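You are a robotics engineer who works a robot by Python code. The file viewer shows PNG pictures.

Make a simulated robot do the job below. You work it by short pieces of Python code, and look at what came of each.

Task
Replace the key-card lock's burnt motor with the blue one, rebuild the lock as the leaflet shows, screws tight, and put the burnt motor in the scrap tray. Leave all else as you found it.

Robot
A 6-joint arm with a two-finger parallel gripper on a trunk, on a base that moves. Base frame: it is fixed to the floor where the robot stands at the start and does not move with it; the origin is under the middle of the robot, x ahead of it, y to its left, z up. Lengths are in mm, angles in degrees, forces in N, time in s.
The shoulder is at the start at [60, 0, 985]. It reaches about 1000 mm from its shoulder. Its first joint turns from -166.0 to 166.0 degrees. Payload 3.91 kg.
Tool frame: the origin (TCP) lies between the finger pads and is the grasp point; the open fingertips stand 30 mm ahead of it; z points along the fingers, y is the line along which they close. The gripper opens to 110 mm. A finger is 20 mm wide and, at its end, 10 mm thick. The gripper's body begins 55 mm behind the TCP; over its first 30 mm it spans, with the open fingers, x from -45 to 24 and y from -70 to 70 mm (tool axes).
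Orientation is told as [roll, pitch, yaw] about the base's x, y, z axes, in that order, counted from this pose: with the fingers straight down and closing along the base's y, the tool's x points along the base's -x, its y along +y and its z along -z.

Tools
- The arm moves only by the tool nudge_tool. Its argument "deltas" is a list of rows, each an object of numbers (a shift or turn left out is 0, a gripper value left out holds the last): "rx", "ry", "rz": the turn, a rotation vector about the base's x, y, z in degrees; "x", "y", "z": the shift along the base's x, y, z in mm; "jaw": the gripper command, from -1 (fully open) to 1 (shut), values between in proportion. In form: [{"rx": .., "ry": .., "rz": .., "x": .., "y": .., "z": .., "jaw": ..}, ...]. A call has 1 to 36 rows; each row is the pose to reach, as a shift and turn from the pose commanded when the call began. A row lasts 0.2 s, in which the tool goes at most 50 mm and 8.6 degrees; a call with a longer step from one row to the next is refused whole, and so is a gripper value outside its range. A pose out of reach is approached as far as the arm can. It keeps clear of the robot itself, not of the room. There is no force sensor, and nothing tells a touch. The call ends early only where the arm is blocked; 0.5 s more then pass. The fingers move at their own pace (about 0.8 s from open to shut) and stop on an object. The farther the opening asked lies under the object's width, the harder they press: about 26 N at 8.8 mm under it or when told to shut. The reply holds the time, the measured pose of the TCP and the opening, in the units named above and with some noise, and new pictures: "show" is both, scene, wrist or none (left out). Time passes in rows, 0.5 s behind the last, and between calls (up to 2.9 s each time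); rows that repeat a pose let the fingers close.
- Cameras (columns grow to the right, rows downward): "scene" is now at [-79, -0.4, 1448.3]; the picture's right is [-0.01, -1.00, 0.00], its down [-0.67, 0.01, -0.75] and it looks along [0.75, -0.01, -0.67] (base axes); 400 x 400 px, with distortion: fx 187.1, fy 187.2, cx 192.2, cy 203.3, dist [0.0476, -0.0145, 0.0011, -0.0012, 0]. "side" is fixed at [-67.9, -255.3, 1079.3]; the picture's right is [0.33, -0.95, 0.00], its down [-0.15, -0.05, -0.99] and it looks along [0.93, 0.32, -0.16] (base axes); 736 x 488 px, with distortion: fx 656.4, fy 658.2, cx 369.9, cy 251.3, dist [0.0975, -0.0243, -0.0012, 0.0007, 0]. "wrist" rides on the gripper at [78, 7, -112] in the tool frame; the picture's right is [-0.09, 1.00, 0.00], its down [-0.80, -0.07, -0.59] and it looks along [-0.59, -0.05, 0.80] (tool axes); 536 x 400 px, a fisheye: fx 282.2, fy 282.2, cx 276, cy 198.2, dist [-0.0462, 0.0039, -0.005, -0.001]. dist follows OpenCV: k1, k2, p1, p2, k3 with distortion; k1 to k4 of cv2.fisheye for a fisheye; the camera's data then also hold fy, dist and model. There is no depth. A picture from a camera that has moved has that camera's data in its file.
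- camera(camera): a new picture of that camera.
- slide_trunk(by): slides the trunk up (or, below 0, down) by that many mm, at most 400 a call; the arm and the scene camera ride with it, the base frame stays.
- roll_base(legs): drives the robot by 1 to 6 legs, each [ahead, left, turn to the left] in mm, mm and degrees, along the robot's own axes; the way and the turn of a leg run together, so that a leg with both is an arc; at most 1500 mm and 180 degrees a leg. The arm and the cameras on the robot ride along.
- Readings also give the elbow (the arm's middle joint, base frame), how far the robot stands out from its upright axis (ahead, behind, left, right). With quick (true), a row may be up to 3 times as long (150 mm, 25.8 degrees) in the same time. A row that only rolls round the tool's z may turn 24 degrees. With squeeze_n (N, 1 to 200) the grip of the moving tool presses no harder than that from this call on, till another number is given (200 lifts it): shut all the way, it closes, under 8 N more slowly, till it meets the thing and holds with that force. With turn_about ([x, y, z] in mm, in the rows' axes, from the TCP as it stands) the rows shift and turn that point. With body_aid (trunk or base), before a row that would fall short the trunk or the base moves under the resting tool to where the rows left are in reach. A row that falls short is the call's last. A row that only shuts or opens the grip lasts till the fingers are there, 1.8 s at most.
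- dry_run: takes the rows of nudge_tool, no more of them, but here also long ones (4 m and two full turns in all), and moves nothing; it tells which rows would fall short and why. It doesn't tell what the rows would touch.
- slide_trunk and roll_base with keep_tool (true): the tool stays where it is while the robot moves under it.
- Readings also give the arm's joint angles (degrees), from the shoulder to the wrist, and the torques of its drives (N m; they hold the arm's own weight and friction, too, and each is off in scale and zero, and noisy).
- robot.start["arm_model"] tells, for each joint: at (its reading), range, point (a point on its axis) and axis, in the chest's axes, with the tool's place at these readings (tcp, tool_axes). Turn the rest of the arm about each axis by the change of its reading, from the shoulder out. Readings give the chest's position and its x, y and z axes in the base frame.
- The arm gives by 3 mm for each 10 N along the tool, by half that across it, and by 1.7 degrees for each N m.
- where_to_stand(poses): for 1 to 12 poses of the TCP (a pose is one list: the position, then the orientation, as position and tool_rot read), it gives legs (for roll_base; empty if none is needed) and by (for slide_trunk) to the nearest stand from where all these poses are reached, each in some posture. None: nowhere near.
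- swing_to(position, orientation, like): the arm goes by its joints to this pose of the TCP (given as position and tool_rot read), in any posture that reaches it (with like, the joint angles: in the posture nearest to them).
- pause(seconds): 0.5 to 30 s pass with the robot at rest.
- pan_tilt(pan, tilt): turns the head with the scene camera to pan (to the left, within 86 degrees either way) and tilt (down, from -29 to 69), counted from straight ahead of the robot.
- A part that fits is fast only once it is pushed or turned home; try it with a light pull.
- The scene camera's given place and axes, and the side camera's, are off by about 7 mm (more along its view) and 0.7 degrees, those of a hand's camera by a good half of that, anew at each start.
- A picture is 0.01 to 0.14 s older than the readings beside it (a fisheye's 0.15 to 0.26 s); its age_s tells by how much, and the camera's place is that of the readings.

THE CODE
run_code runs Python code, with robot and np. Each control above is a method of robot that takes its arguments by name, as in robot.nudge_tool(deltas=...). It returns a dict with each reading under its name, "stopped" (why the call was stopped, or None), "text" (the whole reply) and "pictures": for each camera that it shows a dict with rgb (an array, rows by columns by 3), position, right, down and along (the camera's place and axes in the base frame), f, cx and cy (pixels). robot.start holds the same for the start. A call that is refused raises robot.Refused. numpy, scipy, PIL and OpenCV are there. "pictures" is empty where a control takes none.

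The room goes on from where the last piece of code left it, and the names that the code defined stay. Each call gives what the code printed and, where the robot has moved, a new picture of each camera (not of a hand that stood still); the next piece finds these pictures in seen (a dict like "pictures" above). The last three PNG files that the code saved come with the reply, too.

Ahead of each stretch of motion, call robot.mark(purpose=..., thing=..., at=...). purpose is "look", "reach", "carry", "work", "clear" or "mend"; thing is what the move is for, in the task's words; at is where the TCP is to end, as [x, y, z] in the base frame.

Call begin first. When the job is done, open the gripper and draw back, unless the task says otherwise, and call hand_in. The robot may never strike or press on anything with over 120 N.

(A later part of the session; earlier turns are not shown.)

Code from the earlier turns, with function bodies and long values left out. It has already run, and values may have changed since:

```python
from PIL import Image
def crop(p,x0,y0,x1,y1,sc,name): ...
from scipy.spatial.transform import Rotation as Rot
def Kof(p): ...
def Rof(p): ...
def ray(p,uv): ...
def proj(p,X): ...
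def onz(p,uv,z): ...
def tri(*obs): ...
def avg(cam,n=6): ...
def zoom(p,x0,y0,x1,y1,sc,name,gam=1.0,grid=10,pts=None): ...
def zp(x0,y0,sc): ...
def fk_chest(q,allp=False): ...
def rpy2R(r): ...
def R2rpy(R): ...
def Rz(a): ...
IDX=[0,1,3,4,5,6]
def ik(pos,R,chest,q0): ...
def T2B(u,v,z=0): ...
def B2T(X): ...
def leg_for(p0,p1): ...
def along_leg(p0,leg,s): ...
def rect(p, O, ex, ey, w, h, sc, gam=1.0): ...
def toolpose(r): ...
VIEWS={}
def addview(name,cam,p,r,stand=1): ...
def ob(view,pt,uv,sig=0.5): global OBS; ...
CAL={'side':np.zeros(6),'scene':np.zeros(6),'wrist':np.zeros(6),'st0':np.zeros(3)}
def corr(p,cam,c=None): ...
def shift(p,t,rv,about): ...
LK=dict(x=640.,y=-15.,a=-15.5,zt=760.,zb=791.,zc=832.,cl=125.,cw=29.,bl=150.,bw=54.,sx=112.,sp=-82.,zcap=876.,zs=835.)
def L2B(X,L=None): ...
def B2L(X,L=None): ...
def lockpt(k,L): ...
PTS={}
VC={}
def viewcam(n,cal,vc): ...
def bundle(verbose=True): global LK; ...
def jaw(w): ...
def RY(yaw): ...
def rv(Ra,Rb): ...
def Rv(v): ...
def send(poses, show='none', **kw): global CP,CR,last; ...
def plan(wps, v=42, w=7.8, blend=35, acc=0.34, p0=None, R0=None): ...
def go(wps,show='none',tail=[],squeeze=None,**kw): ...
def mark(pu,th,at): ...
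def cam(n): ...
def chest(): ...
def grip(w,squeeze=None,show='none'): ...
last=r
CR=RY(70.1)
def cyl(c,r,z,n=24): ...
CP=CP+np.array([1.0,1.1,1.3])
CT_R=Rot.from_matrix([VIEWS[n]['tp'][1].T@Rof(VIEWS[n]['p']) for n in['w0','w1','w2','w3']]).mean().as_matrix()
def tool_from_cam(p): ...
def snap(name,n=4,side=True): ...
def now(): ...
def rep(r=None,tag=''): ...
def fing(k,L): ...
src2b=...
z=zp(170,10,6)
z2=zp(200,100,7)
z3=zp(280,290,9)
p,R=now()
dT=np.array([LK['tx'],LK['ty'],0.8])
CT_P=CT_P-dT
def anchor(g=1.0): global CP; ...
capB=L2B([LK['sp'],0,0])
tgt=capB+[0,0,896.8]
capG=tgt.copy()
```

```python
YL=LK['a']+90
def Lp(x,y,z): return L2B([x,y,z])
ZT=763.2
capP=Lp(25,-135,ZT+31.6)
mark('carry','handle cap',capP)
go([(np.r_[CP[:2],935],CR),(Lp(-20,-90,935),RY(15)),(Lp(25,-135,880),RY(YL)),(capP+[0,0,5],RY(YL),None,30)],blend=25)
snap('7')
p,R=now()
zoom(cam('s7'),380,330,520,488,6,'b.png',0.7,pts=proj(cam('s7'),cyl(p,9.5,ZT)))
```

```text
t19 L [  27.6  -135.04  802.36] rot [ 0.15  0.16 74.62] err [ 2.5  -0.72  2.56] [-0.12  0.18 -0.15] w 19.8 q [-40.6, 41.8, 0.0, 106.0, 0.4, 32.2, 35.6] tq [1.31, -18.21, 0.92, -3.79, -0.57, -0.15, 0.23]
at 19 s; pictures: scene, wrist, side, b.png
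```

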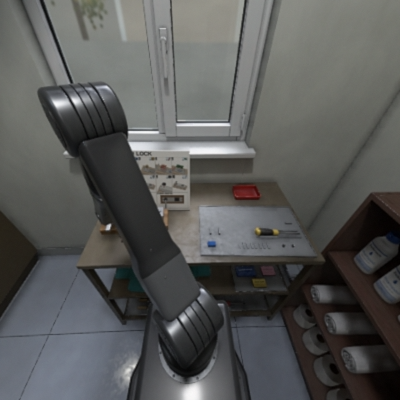

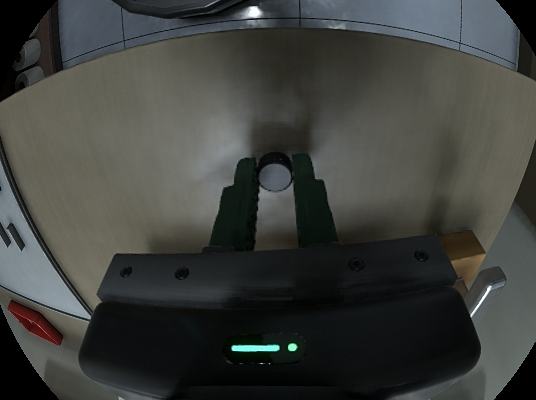

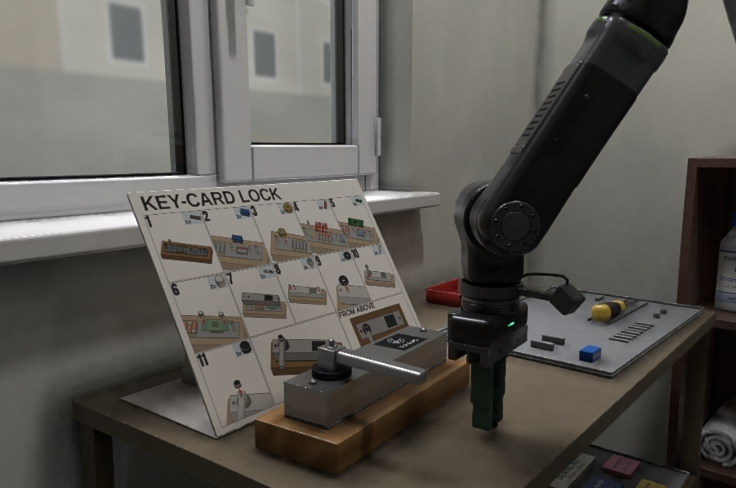

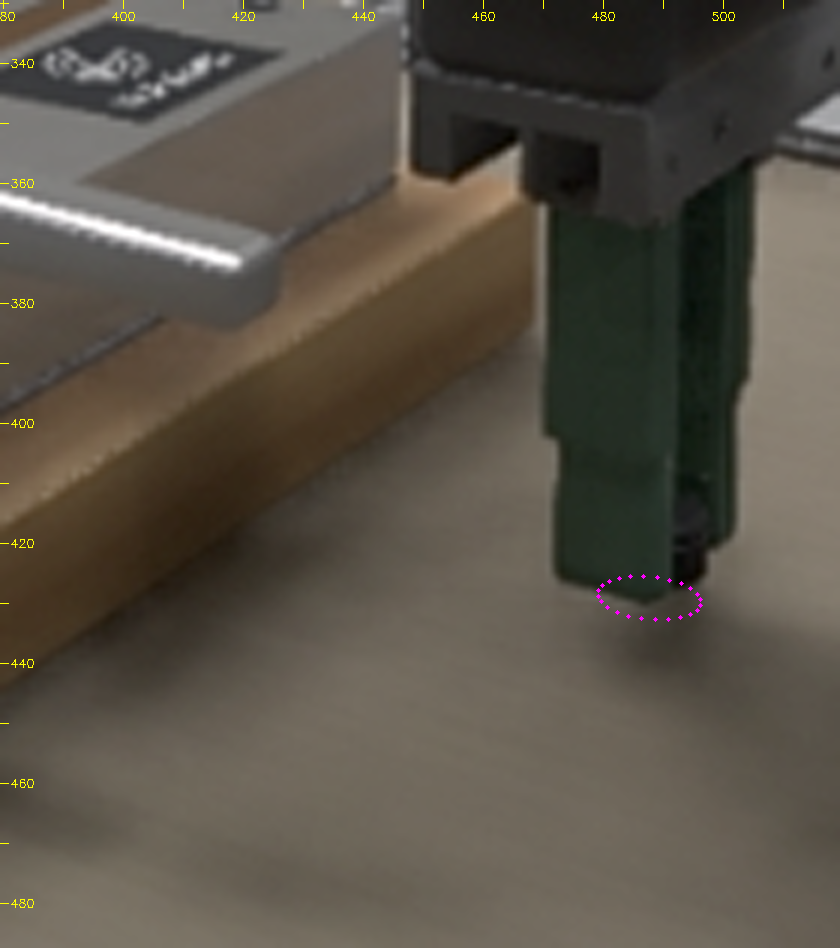

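```python
def jac(q,ch,off=np.zeros(3)):
    cp,cR=ch; p0,R0=fk_chest(q); J=[]
    for i in IDX:
        d=np.array(q,float); d[i]+=0.01; p,R=fk_chest(d)
        J.append(np.r_[cR@((p+R@off)-(p0+R0@off))/1000,cR@Rot.from_matrix(R@R0.T).as_rotvec()]/np.radians(0.01))
    return np.array(J).T
def force(r0,r1=None,off=(0,0,30)):
    r1=r1 or last
    dt=(np.array(r1['joint torques'])-np.array(r0['joint torques']))[IDX]
    J=jac(np.array(r1['joint angles']),chest(),np.array(off,float)); Wt=1/np.array([.5,.5,.5,.2,.2,.1])
    F=np.linalg.lstsq(-J[:3].T*Wt[:,None],dt*Wt,rcond=None)[0]   # force on the tool
    return F
def dz(d,n=None,**kw):
    n=n or max(1,int(np.ceil(abs(d)/4))); P=CP.copy()
    r0=last; send([(P+[0,0,d*(i+1)/n],CR,None) for i in range(n)],**kw); rep(); print('   dF',force(r0))
r0=last
dz(-8.0)
snap('8')
zoom(cam('s8'),440,380,530,460,9,'b.png',0.7)
```

```text
t20 L [  26.06 -135.53  792.26] rot [ 0.19  0.23 74.7 ] err [ 0.88 -0.79  0.46] [-0.18  0.24 -0.07] w 19.8 q [-40.6, 43.1, 0.0, 105.9, 0.4, 31.0, 35.7] tq [1.57, -18.89, 0.72, -3.85, -0.41, -0.08, 0.13]
   dF [ 0.06  0.46 -1.75]
at 20 s; pictures: scene, wrist, side, b.png
```

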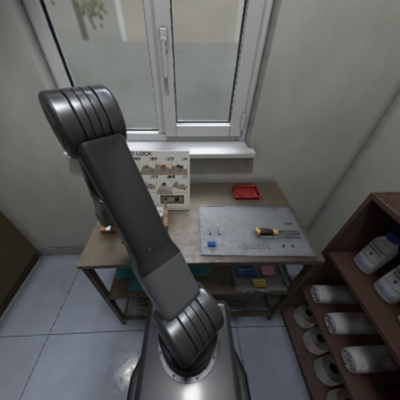

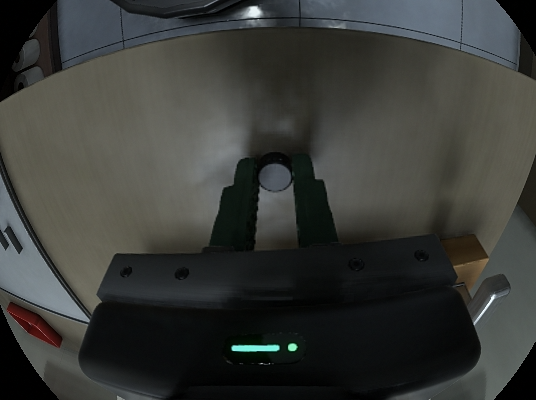

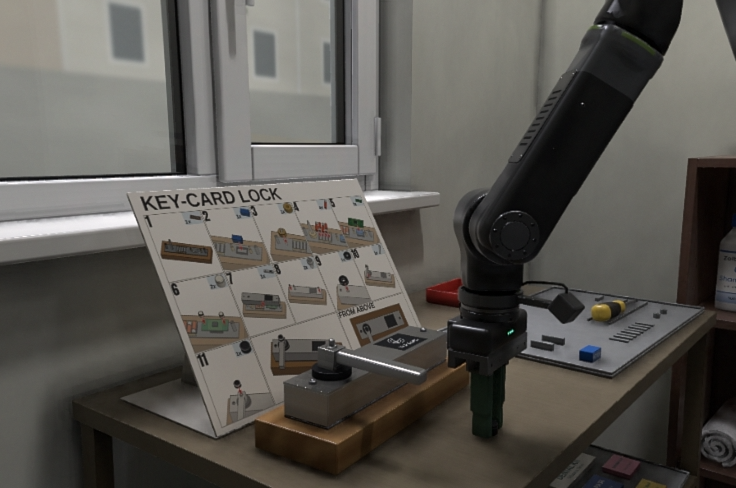

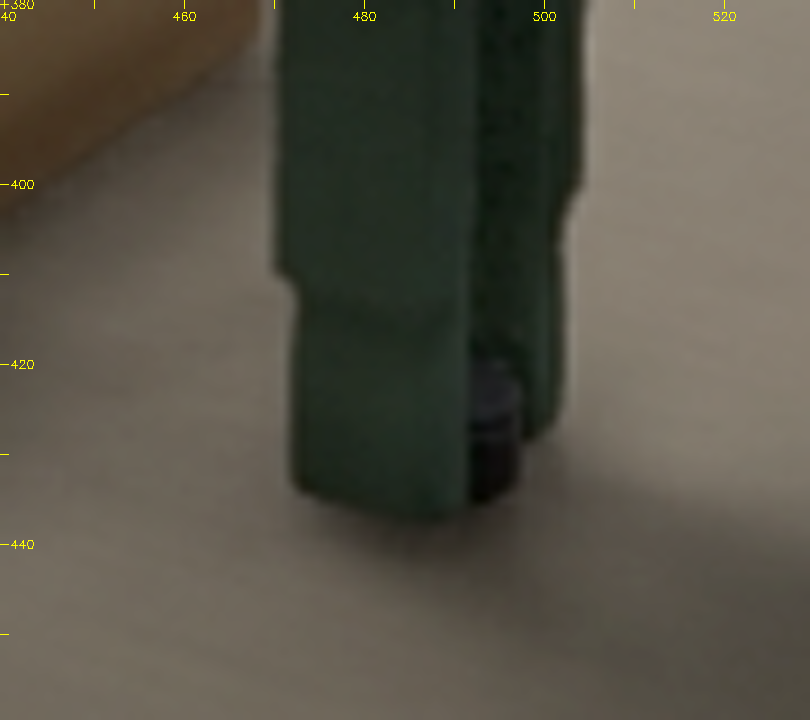

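```python
dz(-1.5)
```

```text
t20 L [  25.86 -134.43  790.96] rot [ 0.17  0.16 74.67] err [0.98 0.32 0.66] [-0.11  0.21 -0.1 ] w 19.8 q [-40.7, 43.3, 0.0, 106.0, 0.4, 30.7, 35.8] tq [1.84, -17.66, 0.79, -4.07, -0.42, -0.16, 0.14]
   dF [-0.44 -0.92  3.26]
at 20 s; pictures: scene, wrist, side
```

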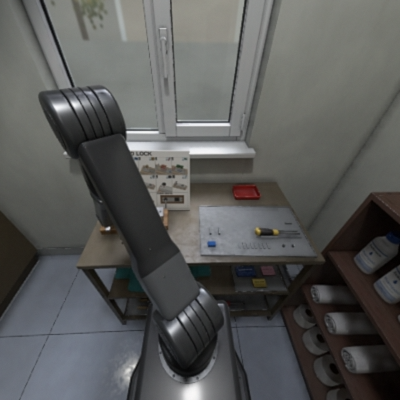

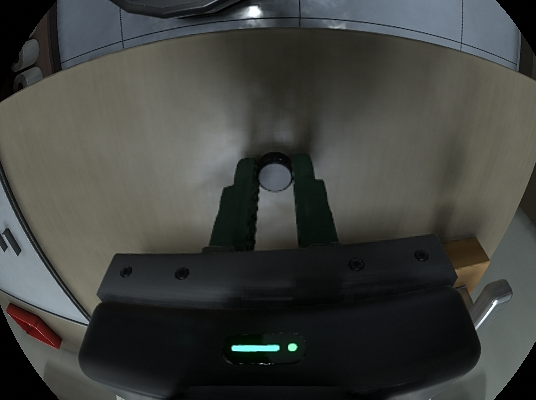

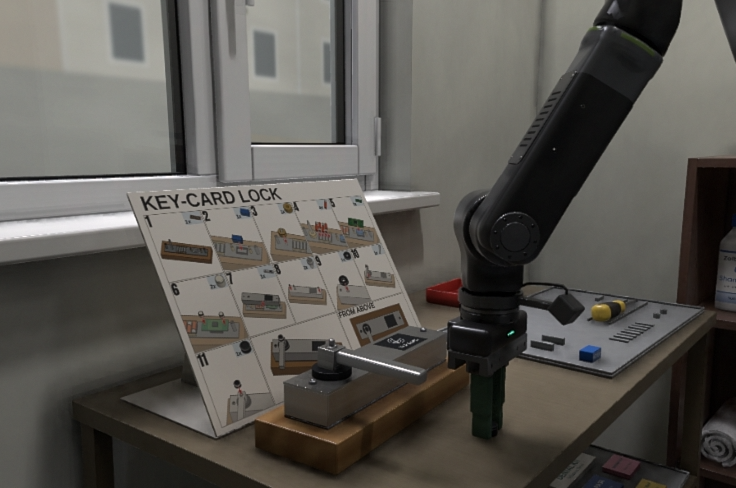

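```python
ZT=760.
REC={}
def rec(name):
    p,R=now(); REC[name]=dict(CP=CP.copy(),CR=CR.copy(),p=p,R=R,w=last['width'],r=last)
snap('9'); rec('cap_down')
REC['cap_seat']=dict(p=VIEWS['w4']['tp'][0],R=VIEWS['w4']['tp'][1],CP=capG.copy(),CR=RY(-40))
mark('clear','handle cap',CP+[0,0,40])
grip(36)
tgt=Lp(LK['sp'],0,925)
mark('reach','handle',tgt)
go([(np.r_[CP[:2],900],CR,36),(Lp(-50,-40,935),CR,36),(tgt,CR,36)],blend=45)
snap('10')
zoom(cam('w10'),200,20,360,240,5,'a.png',0.7)
zoom(cam('s10'),290,300,440,400,8,'b.png',0.7)
```

```text
t21 L [  25.88 -134.84  790.75] rot [ 0.26  0.24 74.67] err [ 0.89 -0.08  0.45] [-0.16  0.31 -0.1 ] w 35.6 q [-40.7, 43.3, 0.0, 105.9, 0.3, 30.8, 35.9] tq [1.4, -18.53, 1.3, -3.65, -0.56, 0.03, 0.25]
 t23 L [-82.62   1.57 925.97] rot [ 0.07  0.23 74.69] err [2.69 0.89 0.97] [-0.21  0.13 -0.09] w 35.6 q [-41.6, 44.5, 0.0, 69.9, 0.2, 65.7, 36.9] tq [1.94, -23.1, 1.2, -8.34, -0.78, -0.06, 0.21]
at 23 s; pictures: scene, wrist, side, a.png, b.png
```

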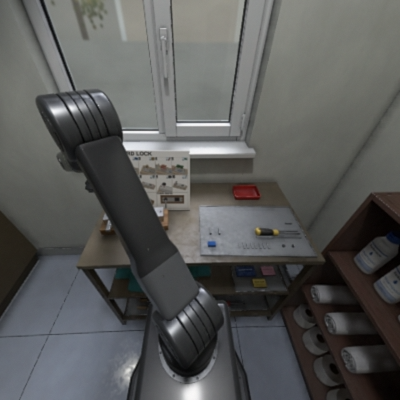

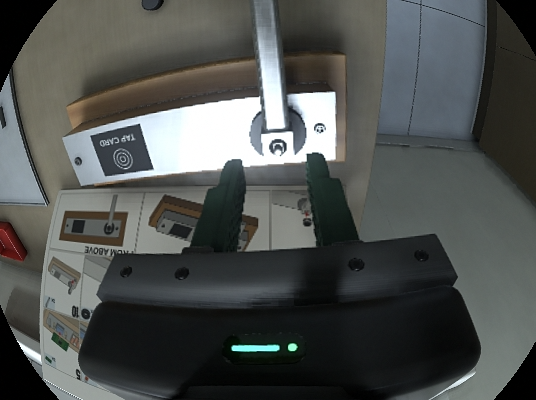

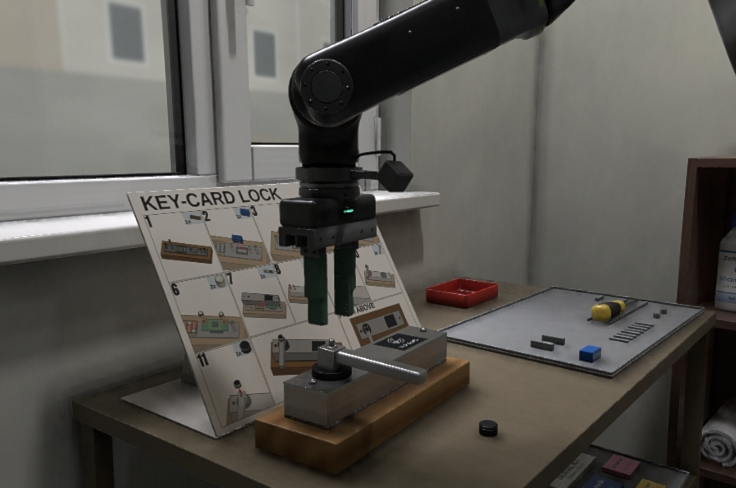

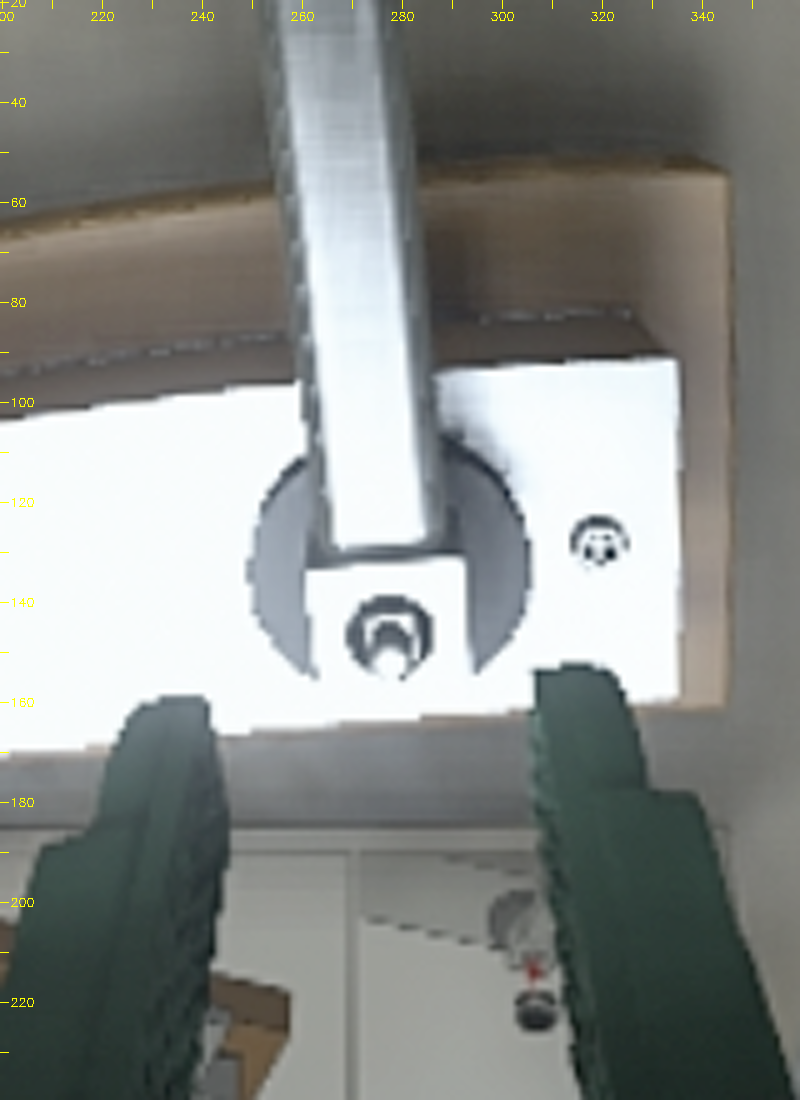

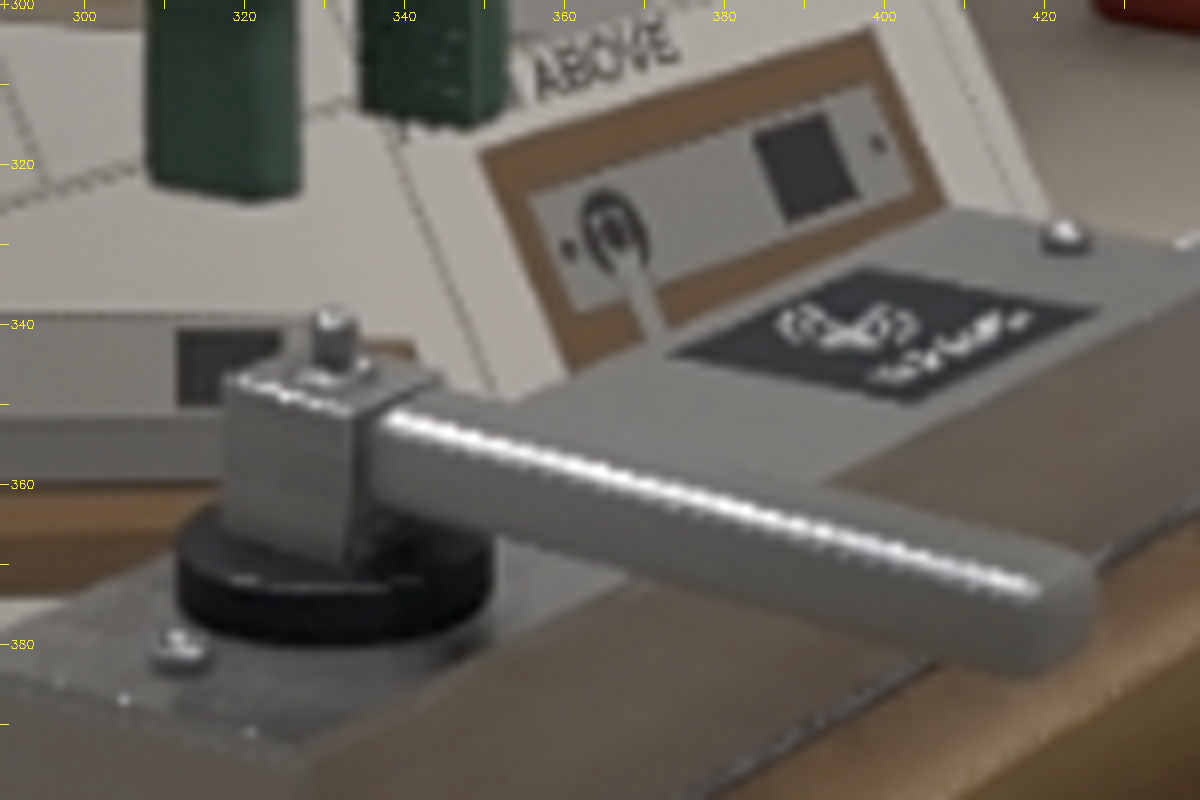

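```python
z=zp(200,20,5); z2=zp(290,300,8)
for k,uv in dict(cov00=(679,360),cov01=(680,699),blk00=(728,172),blk01=(724,708),s1=(600,543)).items(): ob('w10',k,z(*uv),0.5)
for pt,uv in [((10,-17.8,30),(208,697)),((10,17.8,30),(534,673))]: ob('w10',pt,z(*uv),0.6)
for pt,uv in [((-10,27.8,30),(148,186)),((10,17.8,30),(301,195)),((-10,-17.8,30),(361,116)),((10,-17.8,30),(468,131))]: ob('s10',pt,z2(*uv),0.8)
ob('w10','pin',z(392,662),0.6); ob('s10','pin',z2(335,318),0.5)
ob('w10','hub00',z(467,556),0.6); ob('s10','hub00',z2(355,417),0.6)
ob('w10','hub10',z(304,570),0.6); ob('s10','hub10',z2(446,378),0.7)
ob('s10','hub01',z2(224,378),0.6); ob('w3','hub01',zp(170,10,6)(688,821),0.7); ob('w2','hub01',zp(220,80,9)(557,383),0.7); ob('w2','hub00',zp(220,80,9)(316,511),0.7)
zoom(cam('w10'),50,80,170,200,8,'a.png',1.0,pts=proj(cam('w10'),[lockpt(k,LK) for k in['cov10','cov11','blk10','s2']]+[PTS['pad%s'%k] for k in['00','01','10','11']]))
bundle()
for k in['pin','hub00','hub01','hub10']: print(k,B2L(PTS[k]))
```

```text
{'side': array([-2.09, -1.22,  1.16,  0.05,  0.63,  0.24]), 'scene': array([ 3.54, -1.74,  0.57, -0.39,  0.31, -0.13]), 'wrist': array([ 1.46, -4.64, -5.71,  0.21, -0.18,  0.2 ]), 'st0': array([ 0.96,  0.89, -0.07])}
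sd wrist [0.52 0.96 1.3  0.15 0.12 0.11]
{'x': (np.float64(653.29), np.float64(0.33)), 'y': (np.float64(-18.21), np.float64(0.3)), 'a': (np.float64(-15.46), np.float64(0.14)), 'zt': (np.float64(763.13), np.float64(1.61)), 'zb': (np.float64(793.39), np.float64(1.54)), 'zc': (np.float64(833.17), np.float64(1.49)), 'cl': (np.float64(130.94), np.float64(0.38)), 'cw': (np.float64(29.51), np.float64(0.19)), 'bl': (np.float64(148.89), np.float64(0.43)), 'bw': (np.float64(54.05), np.float64(0.25)), 'sx': (np.float64(117.84), np.float64(0.37)), 'sp': (np.float64(-84.9), np.float64(0.4)), 'zcap': (np.float64(875.64), np.float64(1.46)), 'zs': (np.float64(835.49), np.float64(1.53)), 'fx': (np.float64(-0.68), np.float64(0.15)), 'fy': (np.float64(1.09), np.float64(0.19)), 'fz': (np.float64(0.05), np.float64(1.37)), 'tx': (np.float64(0.35), np.float64(0.27)), 'ty': (np.float64(0.71), np.float64(0.28))}
c0 rms 0.41 [ 0. -0.  0. -0.  0. -0.] []
c1 rms 0.27 [ 0. -0.  0. -0. -0. -0.] []
s1 rms 0.40 [ 0.01 -0.06 -0.04 -0.    0.    0.  ] [('cov00', array([-0.4, -1.3]))]
s10 rms 0.39 [-0.08  0.13 -0.12  0.    0.    0.  ] []
s2 rms 0.48 [ 0.05 -0.02  0.15 -0.   -0.    0.  ] [((-10, -30, 30), array([0. , 1.2]))]
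s3 rms 0.68 [ 0.03  0.02  0.1  -0.   -0.    0.  ] [((-10, -30, 30), array([0.4, 1.5]))]
w0 rms 0.56 [ 0.01  0.02  0.04 -0.    0.   -0.  ] [('cap', array([0.4, 1.7]))]
w1 rms 0.37 [ 0.2   0.22  0.04  0.02 -0.03 -0.03] [('bb00', array([-1.3,  0.1]))]
w10 rms 0.33 [-0.12 -0.43 -0.1  -0.02  0.01  0.02] []
w2 rms 0.50 [-0.36  0.29 -0.26  0.02  0.   -0.01] [((-10, -20, 30), array([0.5, 1.4]))]
w3 rms 0.23 [ 0.24 -0.23  0.17 -0.01 -0.    0.  ] []
pin [-85.07  -0.54 872.95]
hub00 [-95.75 -11.38 864.23]
hub01 [-95.94  10.28 865.46]
hub10 [-74.13 -10.9  863.53]
at 23 s; pictures: a.png
```

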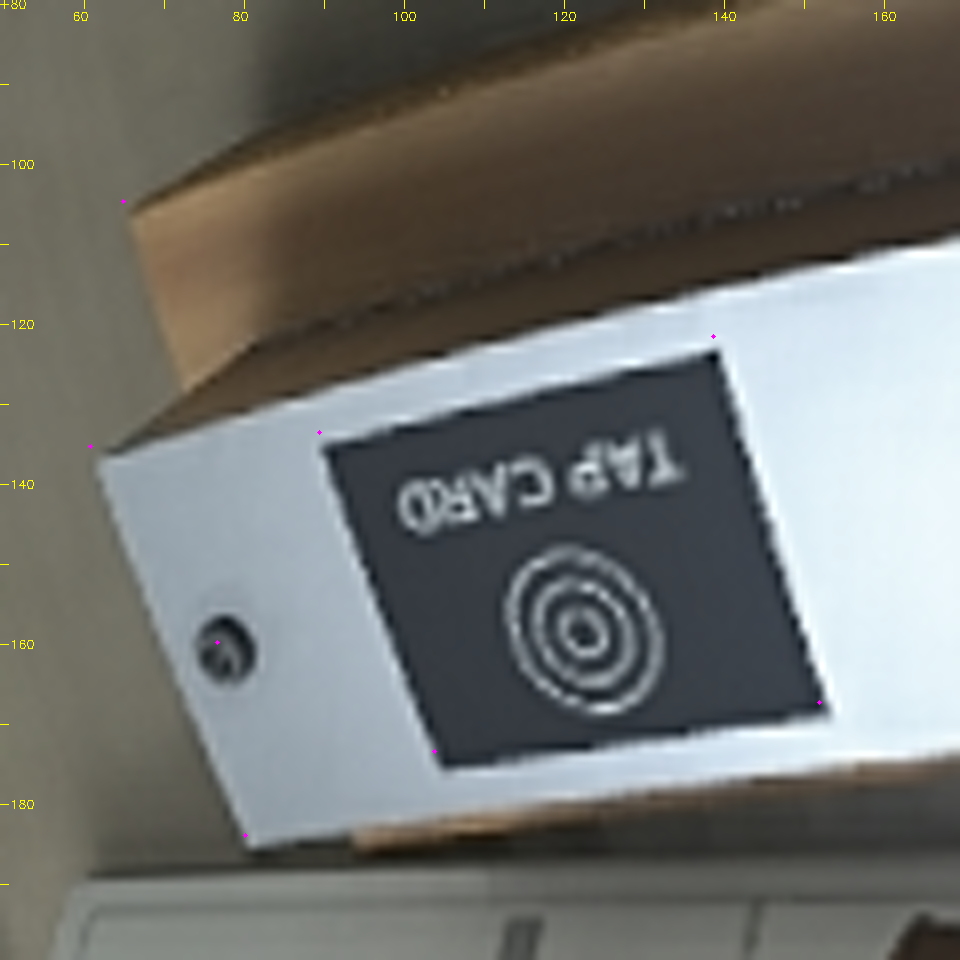

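```python
z=zp(50,80,8)
for k,uv in dict(cov10=(96,457),cov11=(252,848),blk10=(129,217),s2=(225,652),pad10=(323,448),pad00=(718,350),pad01=(831,716),pad11=(442,771)).items(): ob('w10',k,z(*uv),0.5)
def absorb():
    global CT_P
    dT=np.array([LK['tx'],LK['ty'],0]); CT_P=CT_P-dT; LK['tx']=LK['ty']=0.
    for n in VIEWS: VIEWS[n]['tp']=tool_from_cam(VIEWS['w'+n[1:]]['p'])
bundle(False); print({k:round(v,2) for k,v in LK.items()},CAL['wrist']); absorb(); print(CT_P)
YL=LK['a']+90
def truepose(n): return viewcam(n,CAL,VC)[1:]
tp,tR=truepose('w10'); print(B2L(tp),R2rpy(tR),VC['w10'])
hubc=B2L((PTS['hub01']+PTS['hub10'])/2); print(hubc)
CP=tp.copy()
tgt=Lp(LK['sp'],-0.3,879)
mark('reach','handle',tgt)
go([(tgt,RY(YL),36,16)])
snap('11')
M=L2B([[LK['sp']+i*10.8,j*10.8-.3,864.5] for i in(-1,1) for j in(-1,1)])
p,R=now()
zoom(cam('w11'),220,110,330,220,8,'a.png',0.9,pts=proj(cam('w11'),np.vstack([M,np.r_[p[:2],864.5]])))
zoom(cam('s11'),290,310,380,400,9,'b.png',0.7)
```

```text
{'x': np.float64(653.32), 'y': np.float64(-18.12), 'a': np.float64(-15.42), 'zt': np.float64(762.67), 'zb': np.float64(793.02), 'zc': np.float64(832.72), 'cl': np.float64(131.08), 'cw': np.float64(29.68), 'bl': np.float64(149.11), 'bw': np.float64(54.19), 'sx': np.float64(117.94), 'sp': np.float64(-84.94), 'zcap': np.float64(875.45), 'zs': np.float64(835.0), 'fx': np.float64(-0.65), 'fy': np.float64(1.21), 'fz': np.float64(0.16), 'tx': np.float64(0.4), 'ty': np.float64(0.75)} [ 1.73 -4.77 -6.28  0.17 -0.26  0.19]
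[  77.05    6.67 -111.2 ]
[-82.99  -0.28 926.  ] [ 0.07  0.27 74.68] [-0.08 -0.57  0.02 -0.03  0.01 -0.01]
[-84.99  -0.34 864.18]
 t24 L [-85.89  -0.71 879.32] rot [ 0.14  0.2  74.67] err [-1.02 -0.14  0.32] [-0.16  0.18  0.1 ] w 35.6 q [-41.8, 48.0, 0.0, 72.0, 0.2, 60.0, 37.1] tq [1.61, -23.86, 1.07, -7.29, -0.86, -0.16, 0.26]
at 24 s; pictures: scene, wrist, side, a.png, b.png
```

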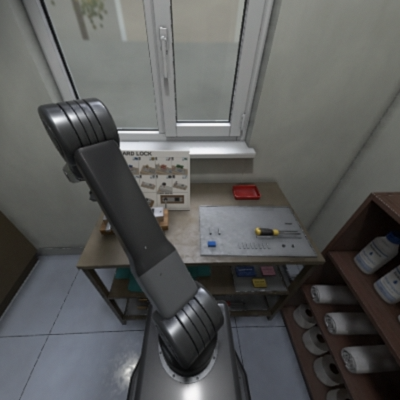

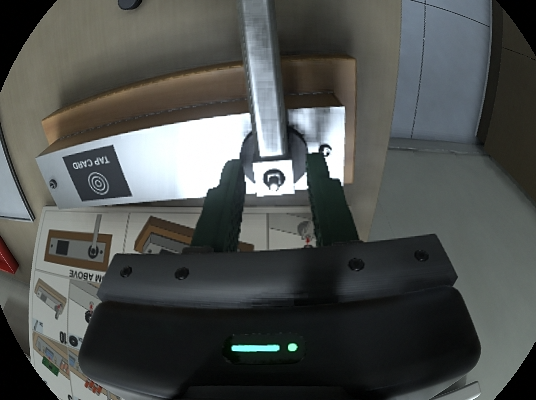

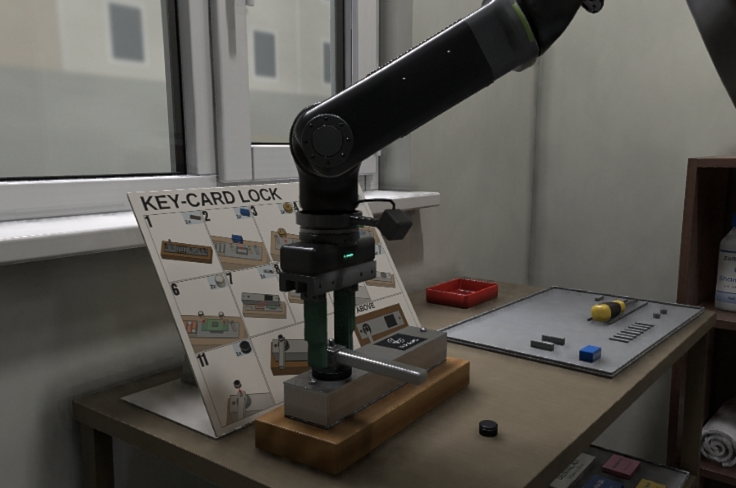

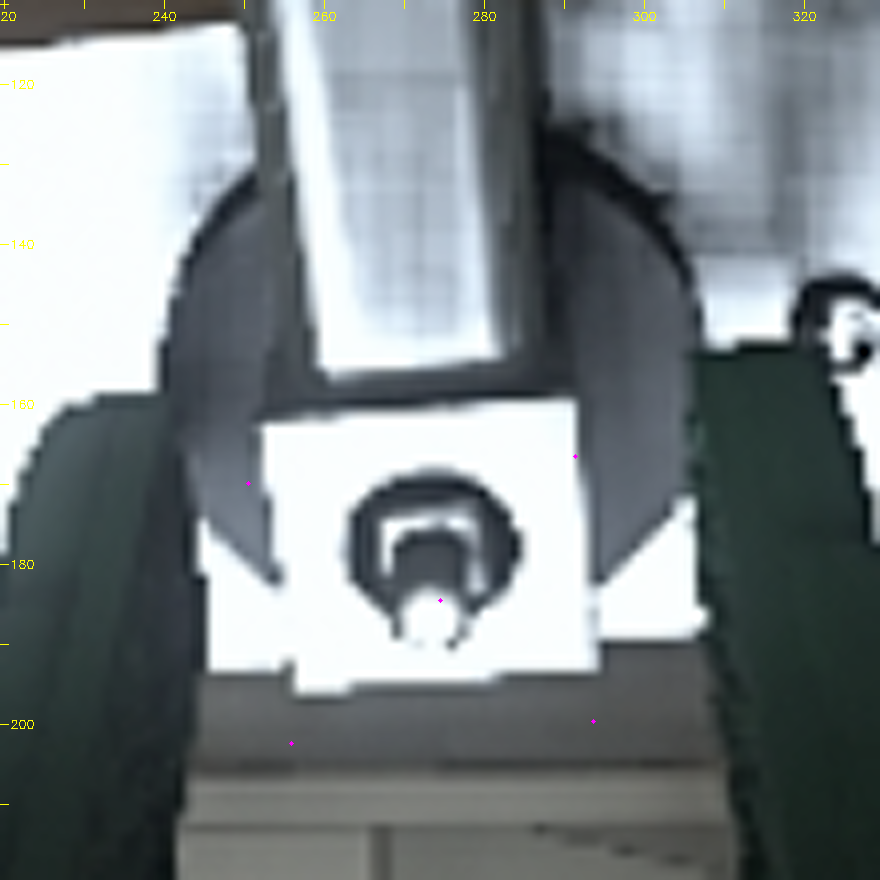

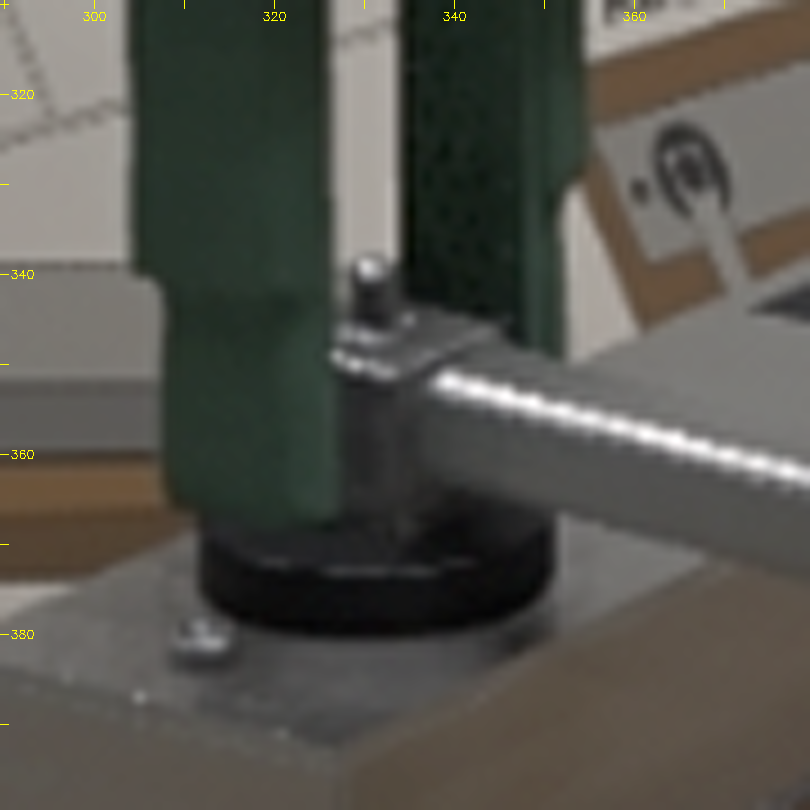

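```python
ks=['cov00','cov01','cov10','cov11','blk00','blk01','blk10','s1','s2']
X=[lockpt(k,LK) for k in ks]+[PTS[k] for k in['pad00','pad01','pad10','pad11','pin']]
zoom(cam('w11'),20,40,380,230,4,'a.png',0.9,pts=proj(cam('w11'),X))
tp,tR=truepose('s11')
F=[tp+tR@fing(k,LK) for k in[(-10,27.8,30),(10,17.8,30),(10,27.8,30)]]
zoom(cam('s11'),290,310,380,400,9,'b.png',0.7,pts=proj(cam('s11'),F+[PTS['pin']]))
print([q['pictures']['wrist']['age_s'] for q in VIEWS['w11']['p']['rd']],seen['wrist']['age_s'],seen['wrist']['position'],VIEWS['w11']['p']['position'])
Image.fromarray(np.hstack([zoom(im,240,140,310,210,6,'c.png') for im in [VIEWS['w11']['p']['rd'][0]['pictures']['wrist'],seen['wrist'],robot.camera(camera='wrist')['pictures']['wrist']]])).save('c.png')
```

```text
[0.231, 0.231, 0.231, 0.231] 0.231 [543.9 -68.2 990.8] [543.9 -68.2 990.8]
at 24 s; pictures: a.png, b.png, c.png
```

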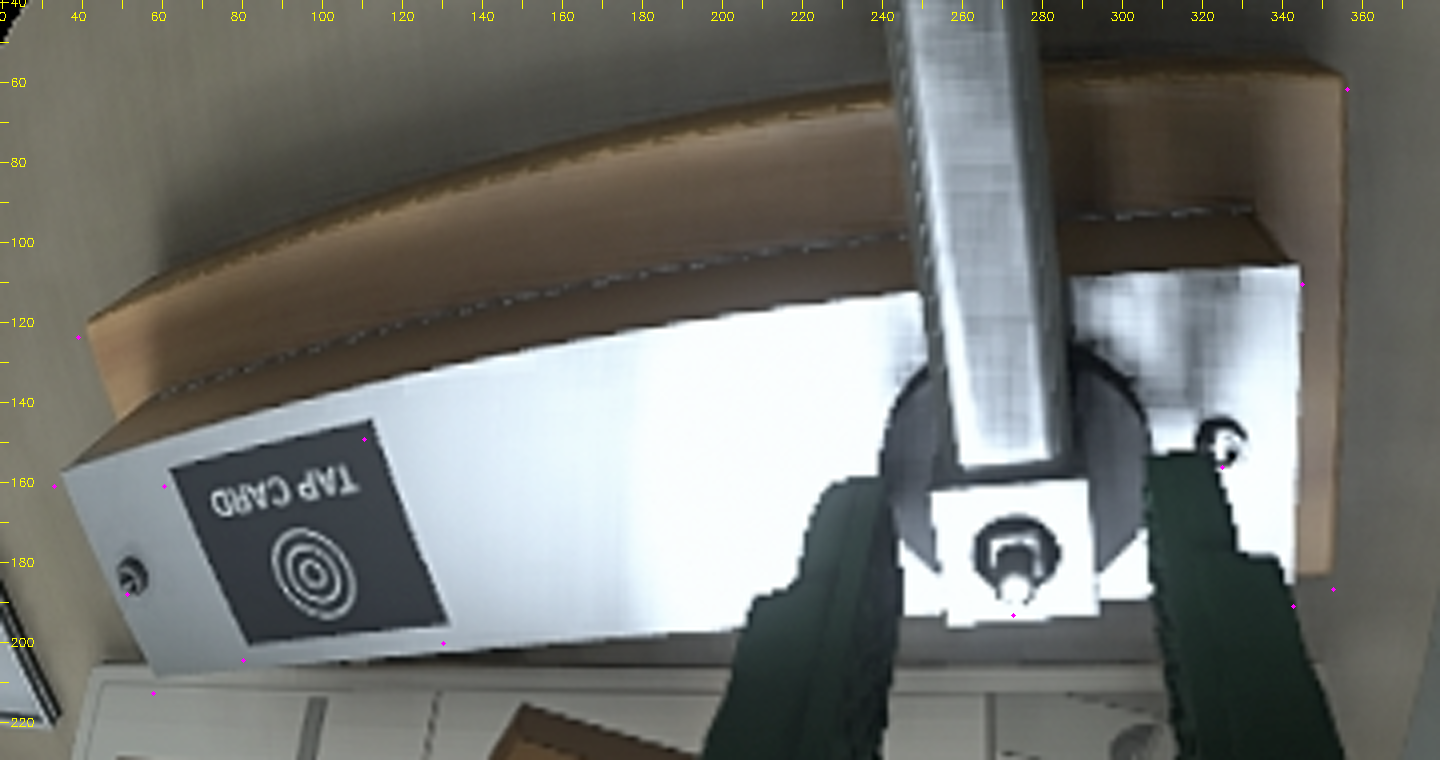

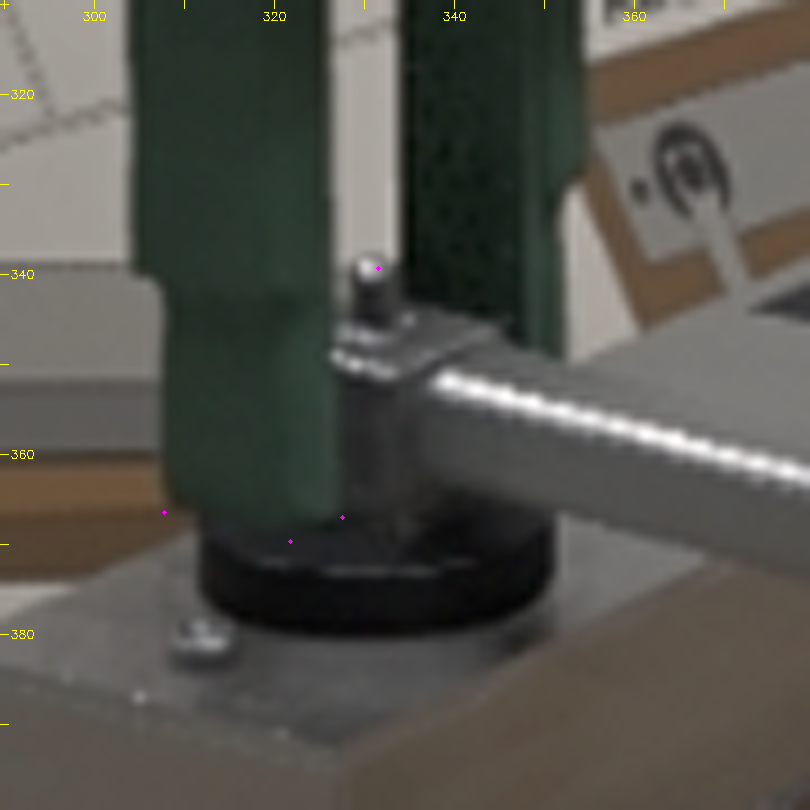

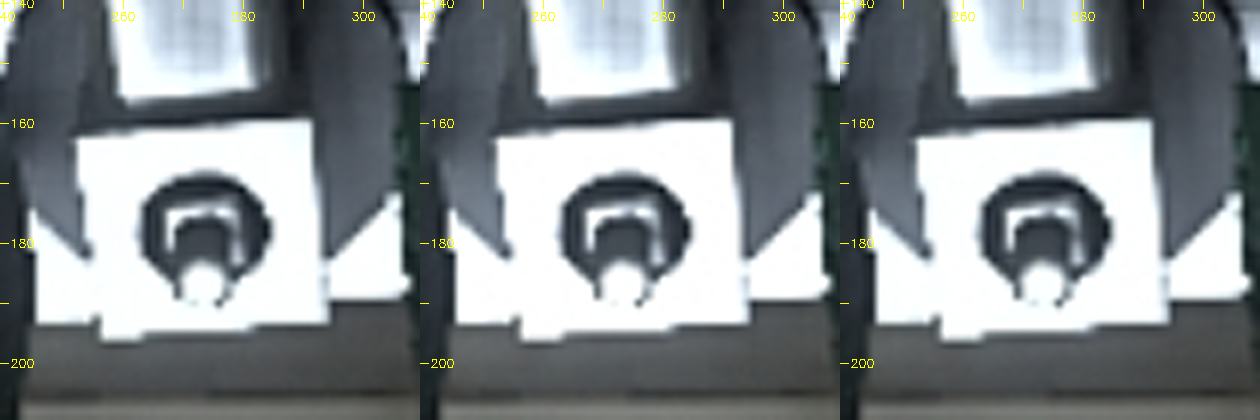

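```python
send([(CP+Rz(LK['a'])@[0.6,0,0],CR,26),(CP+Rz(LK['a'])@[0.6,0,0],CR,0)],squeeze_n=200); grip(0)
snap('12'); rec('handle_seat')
zoom(cam('w12'),20,40,380,230,4,'a.png',0.9,pts=proj(cam('w12'),X))
zoom(cam('w4'),170,10,350,200,6,'b.png',0.7,pts=proj(cam('w4'),[lockpt(k,LK) for k in['cov00','cov01','blk00','blk01','cap','s1']]))
zoom(cam('w12'),220,110,340,220,8,'c.png',0.9)
```

```text
t26 L [-84.93  -1.74 877.98] rot [-0.02  0.24 74.69] err [-0.95 -1.23 -1.02] [-0.24  0.05  0.11] w 21.2 q [-41.7, 48.0, 0.0, 72.1, 0.2, 60.0, 37.0] tq [1.26, -23.5, 0.82, -7.61, -0.73, 0.02, 0.26]
at 26 s; pictures: scene, wrist, side, a.png, b.png, c.png
```

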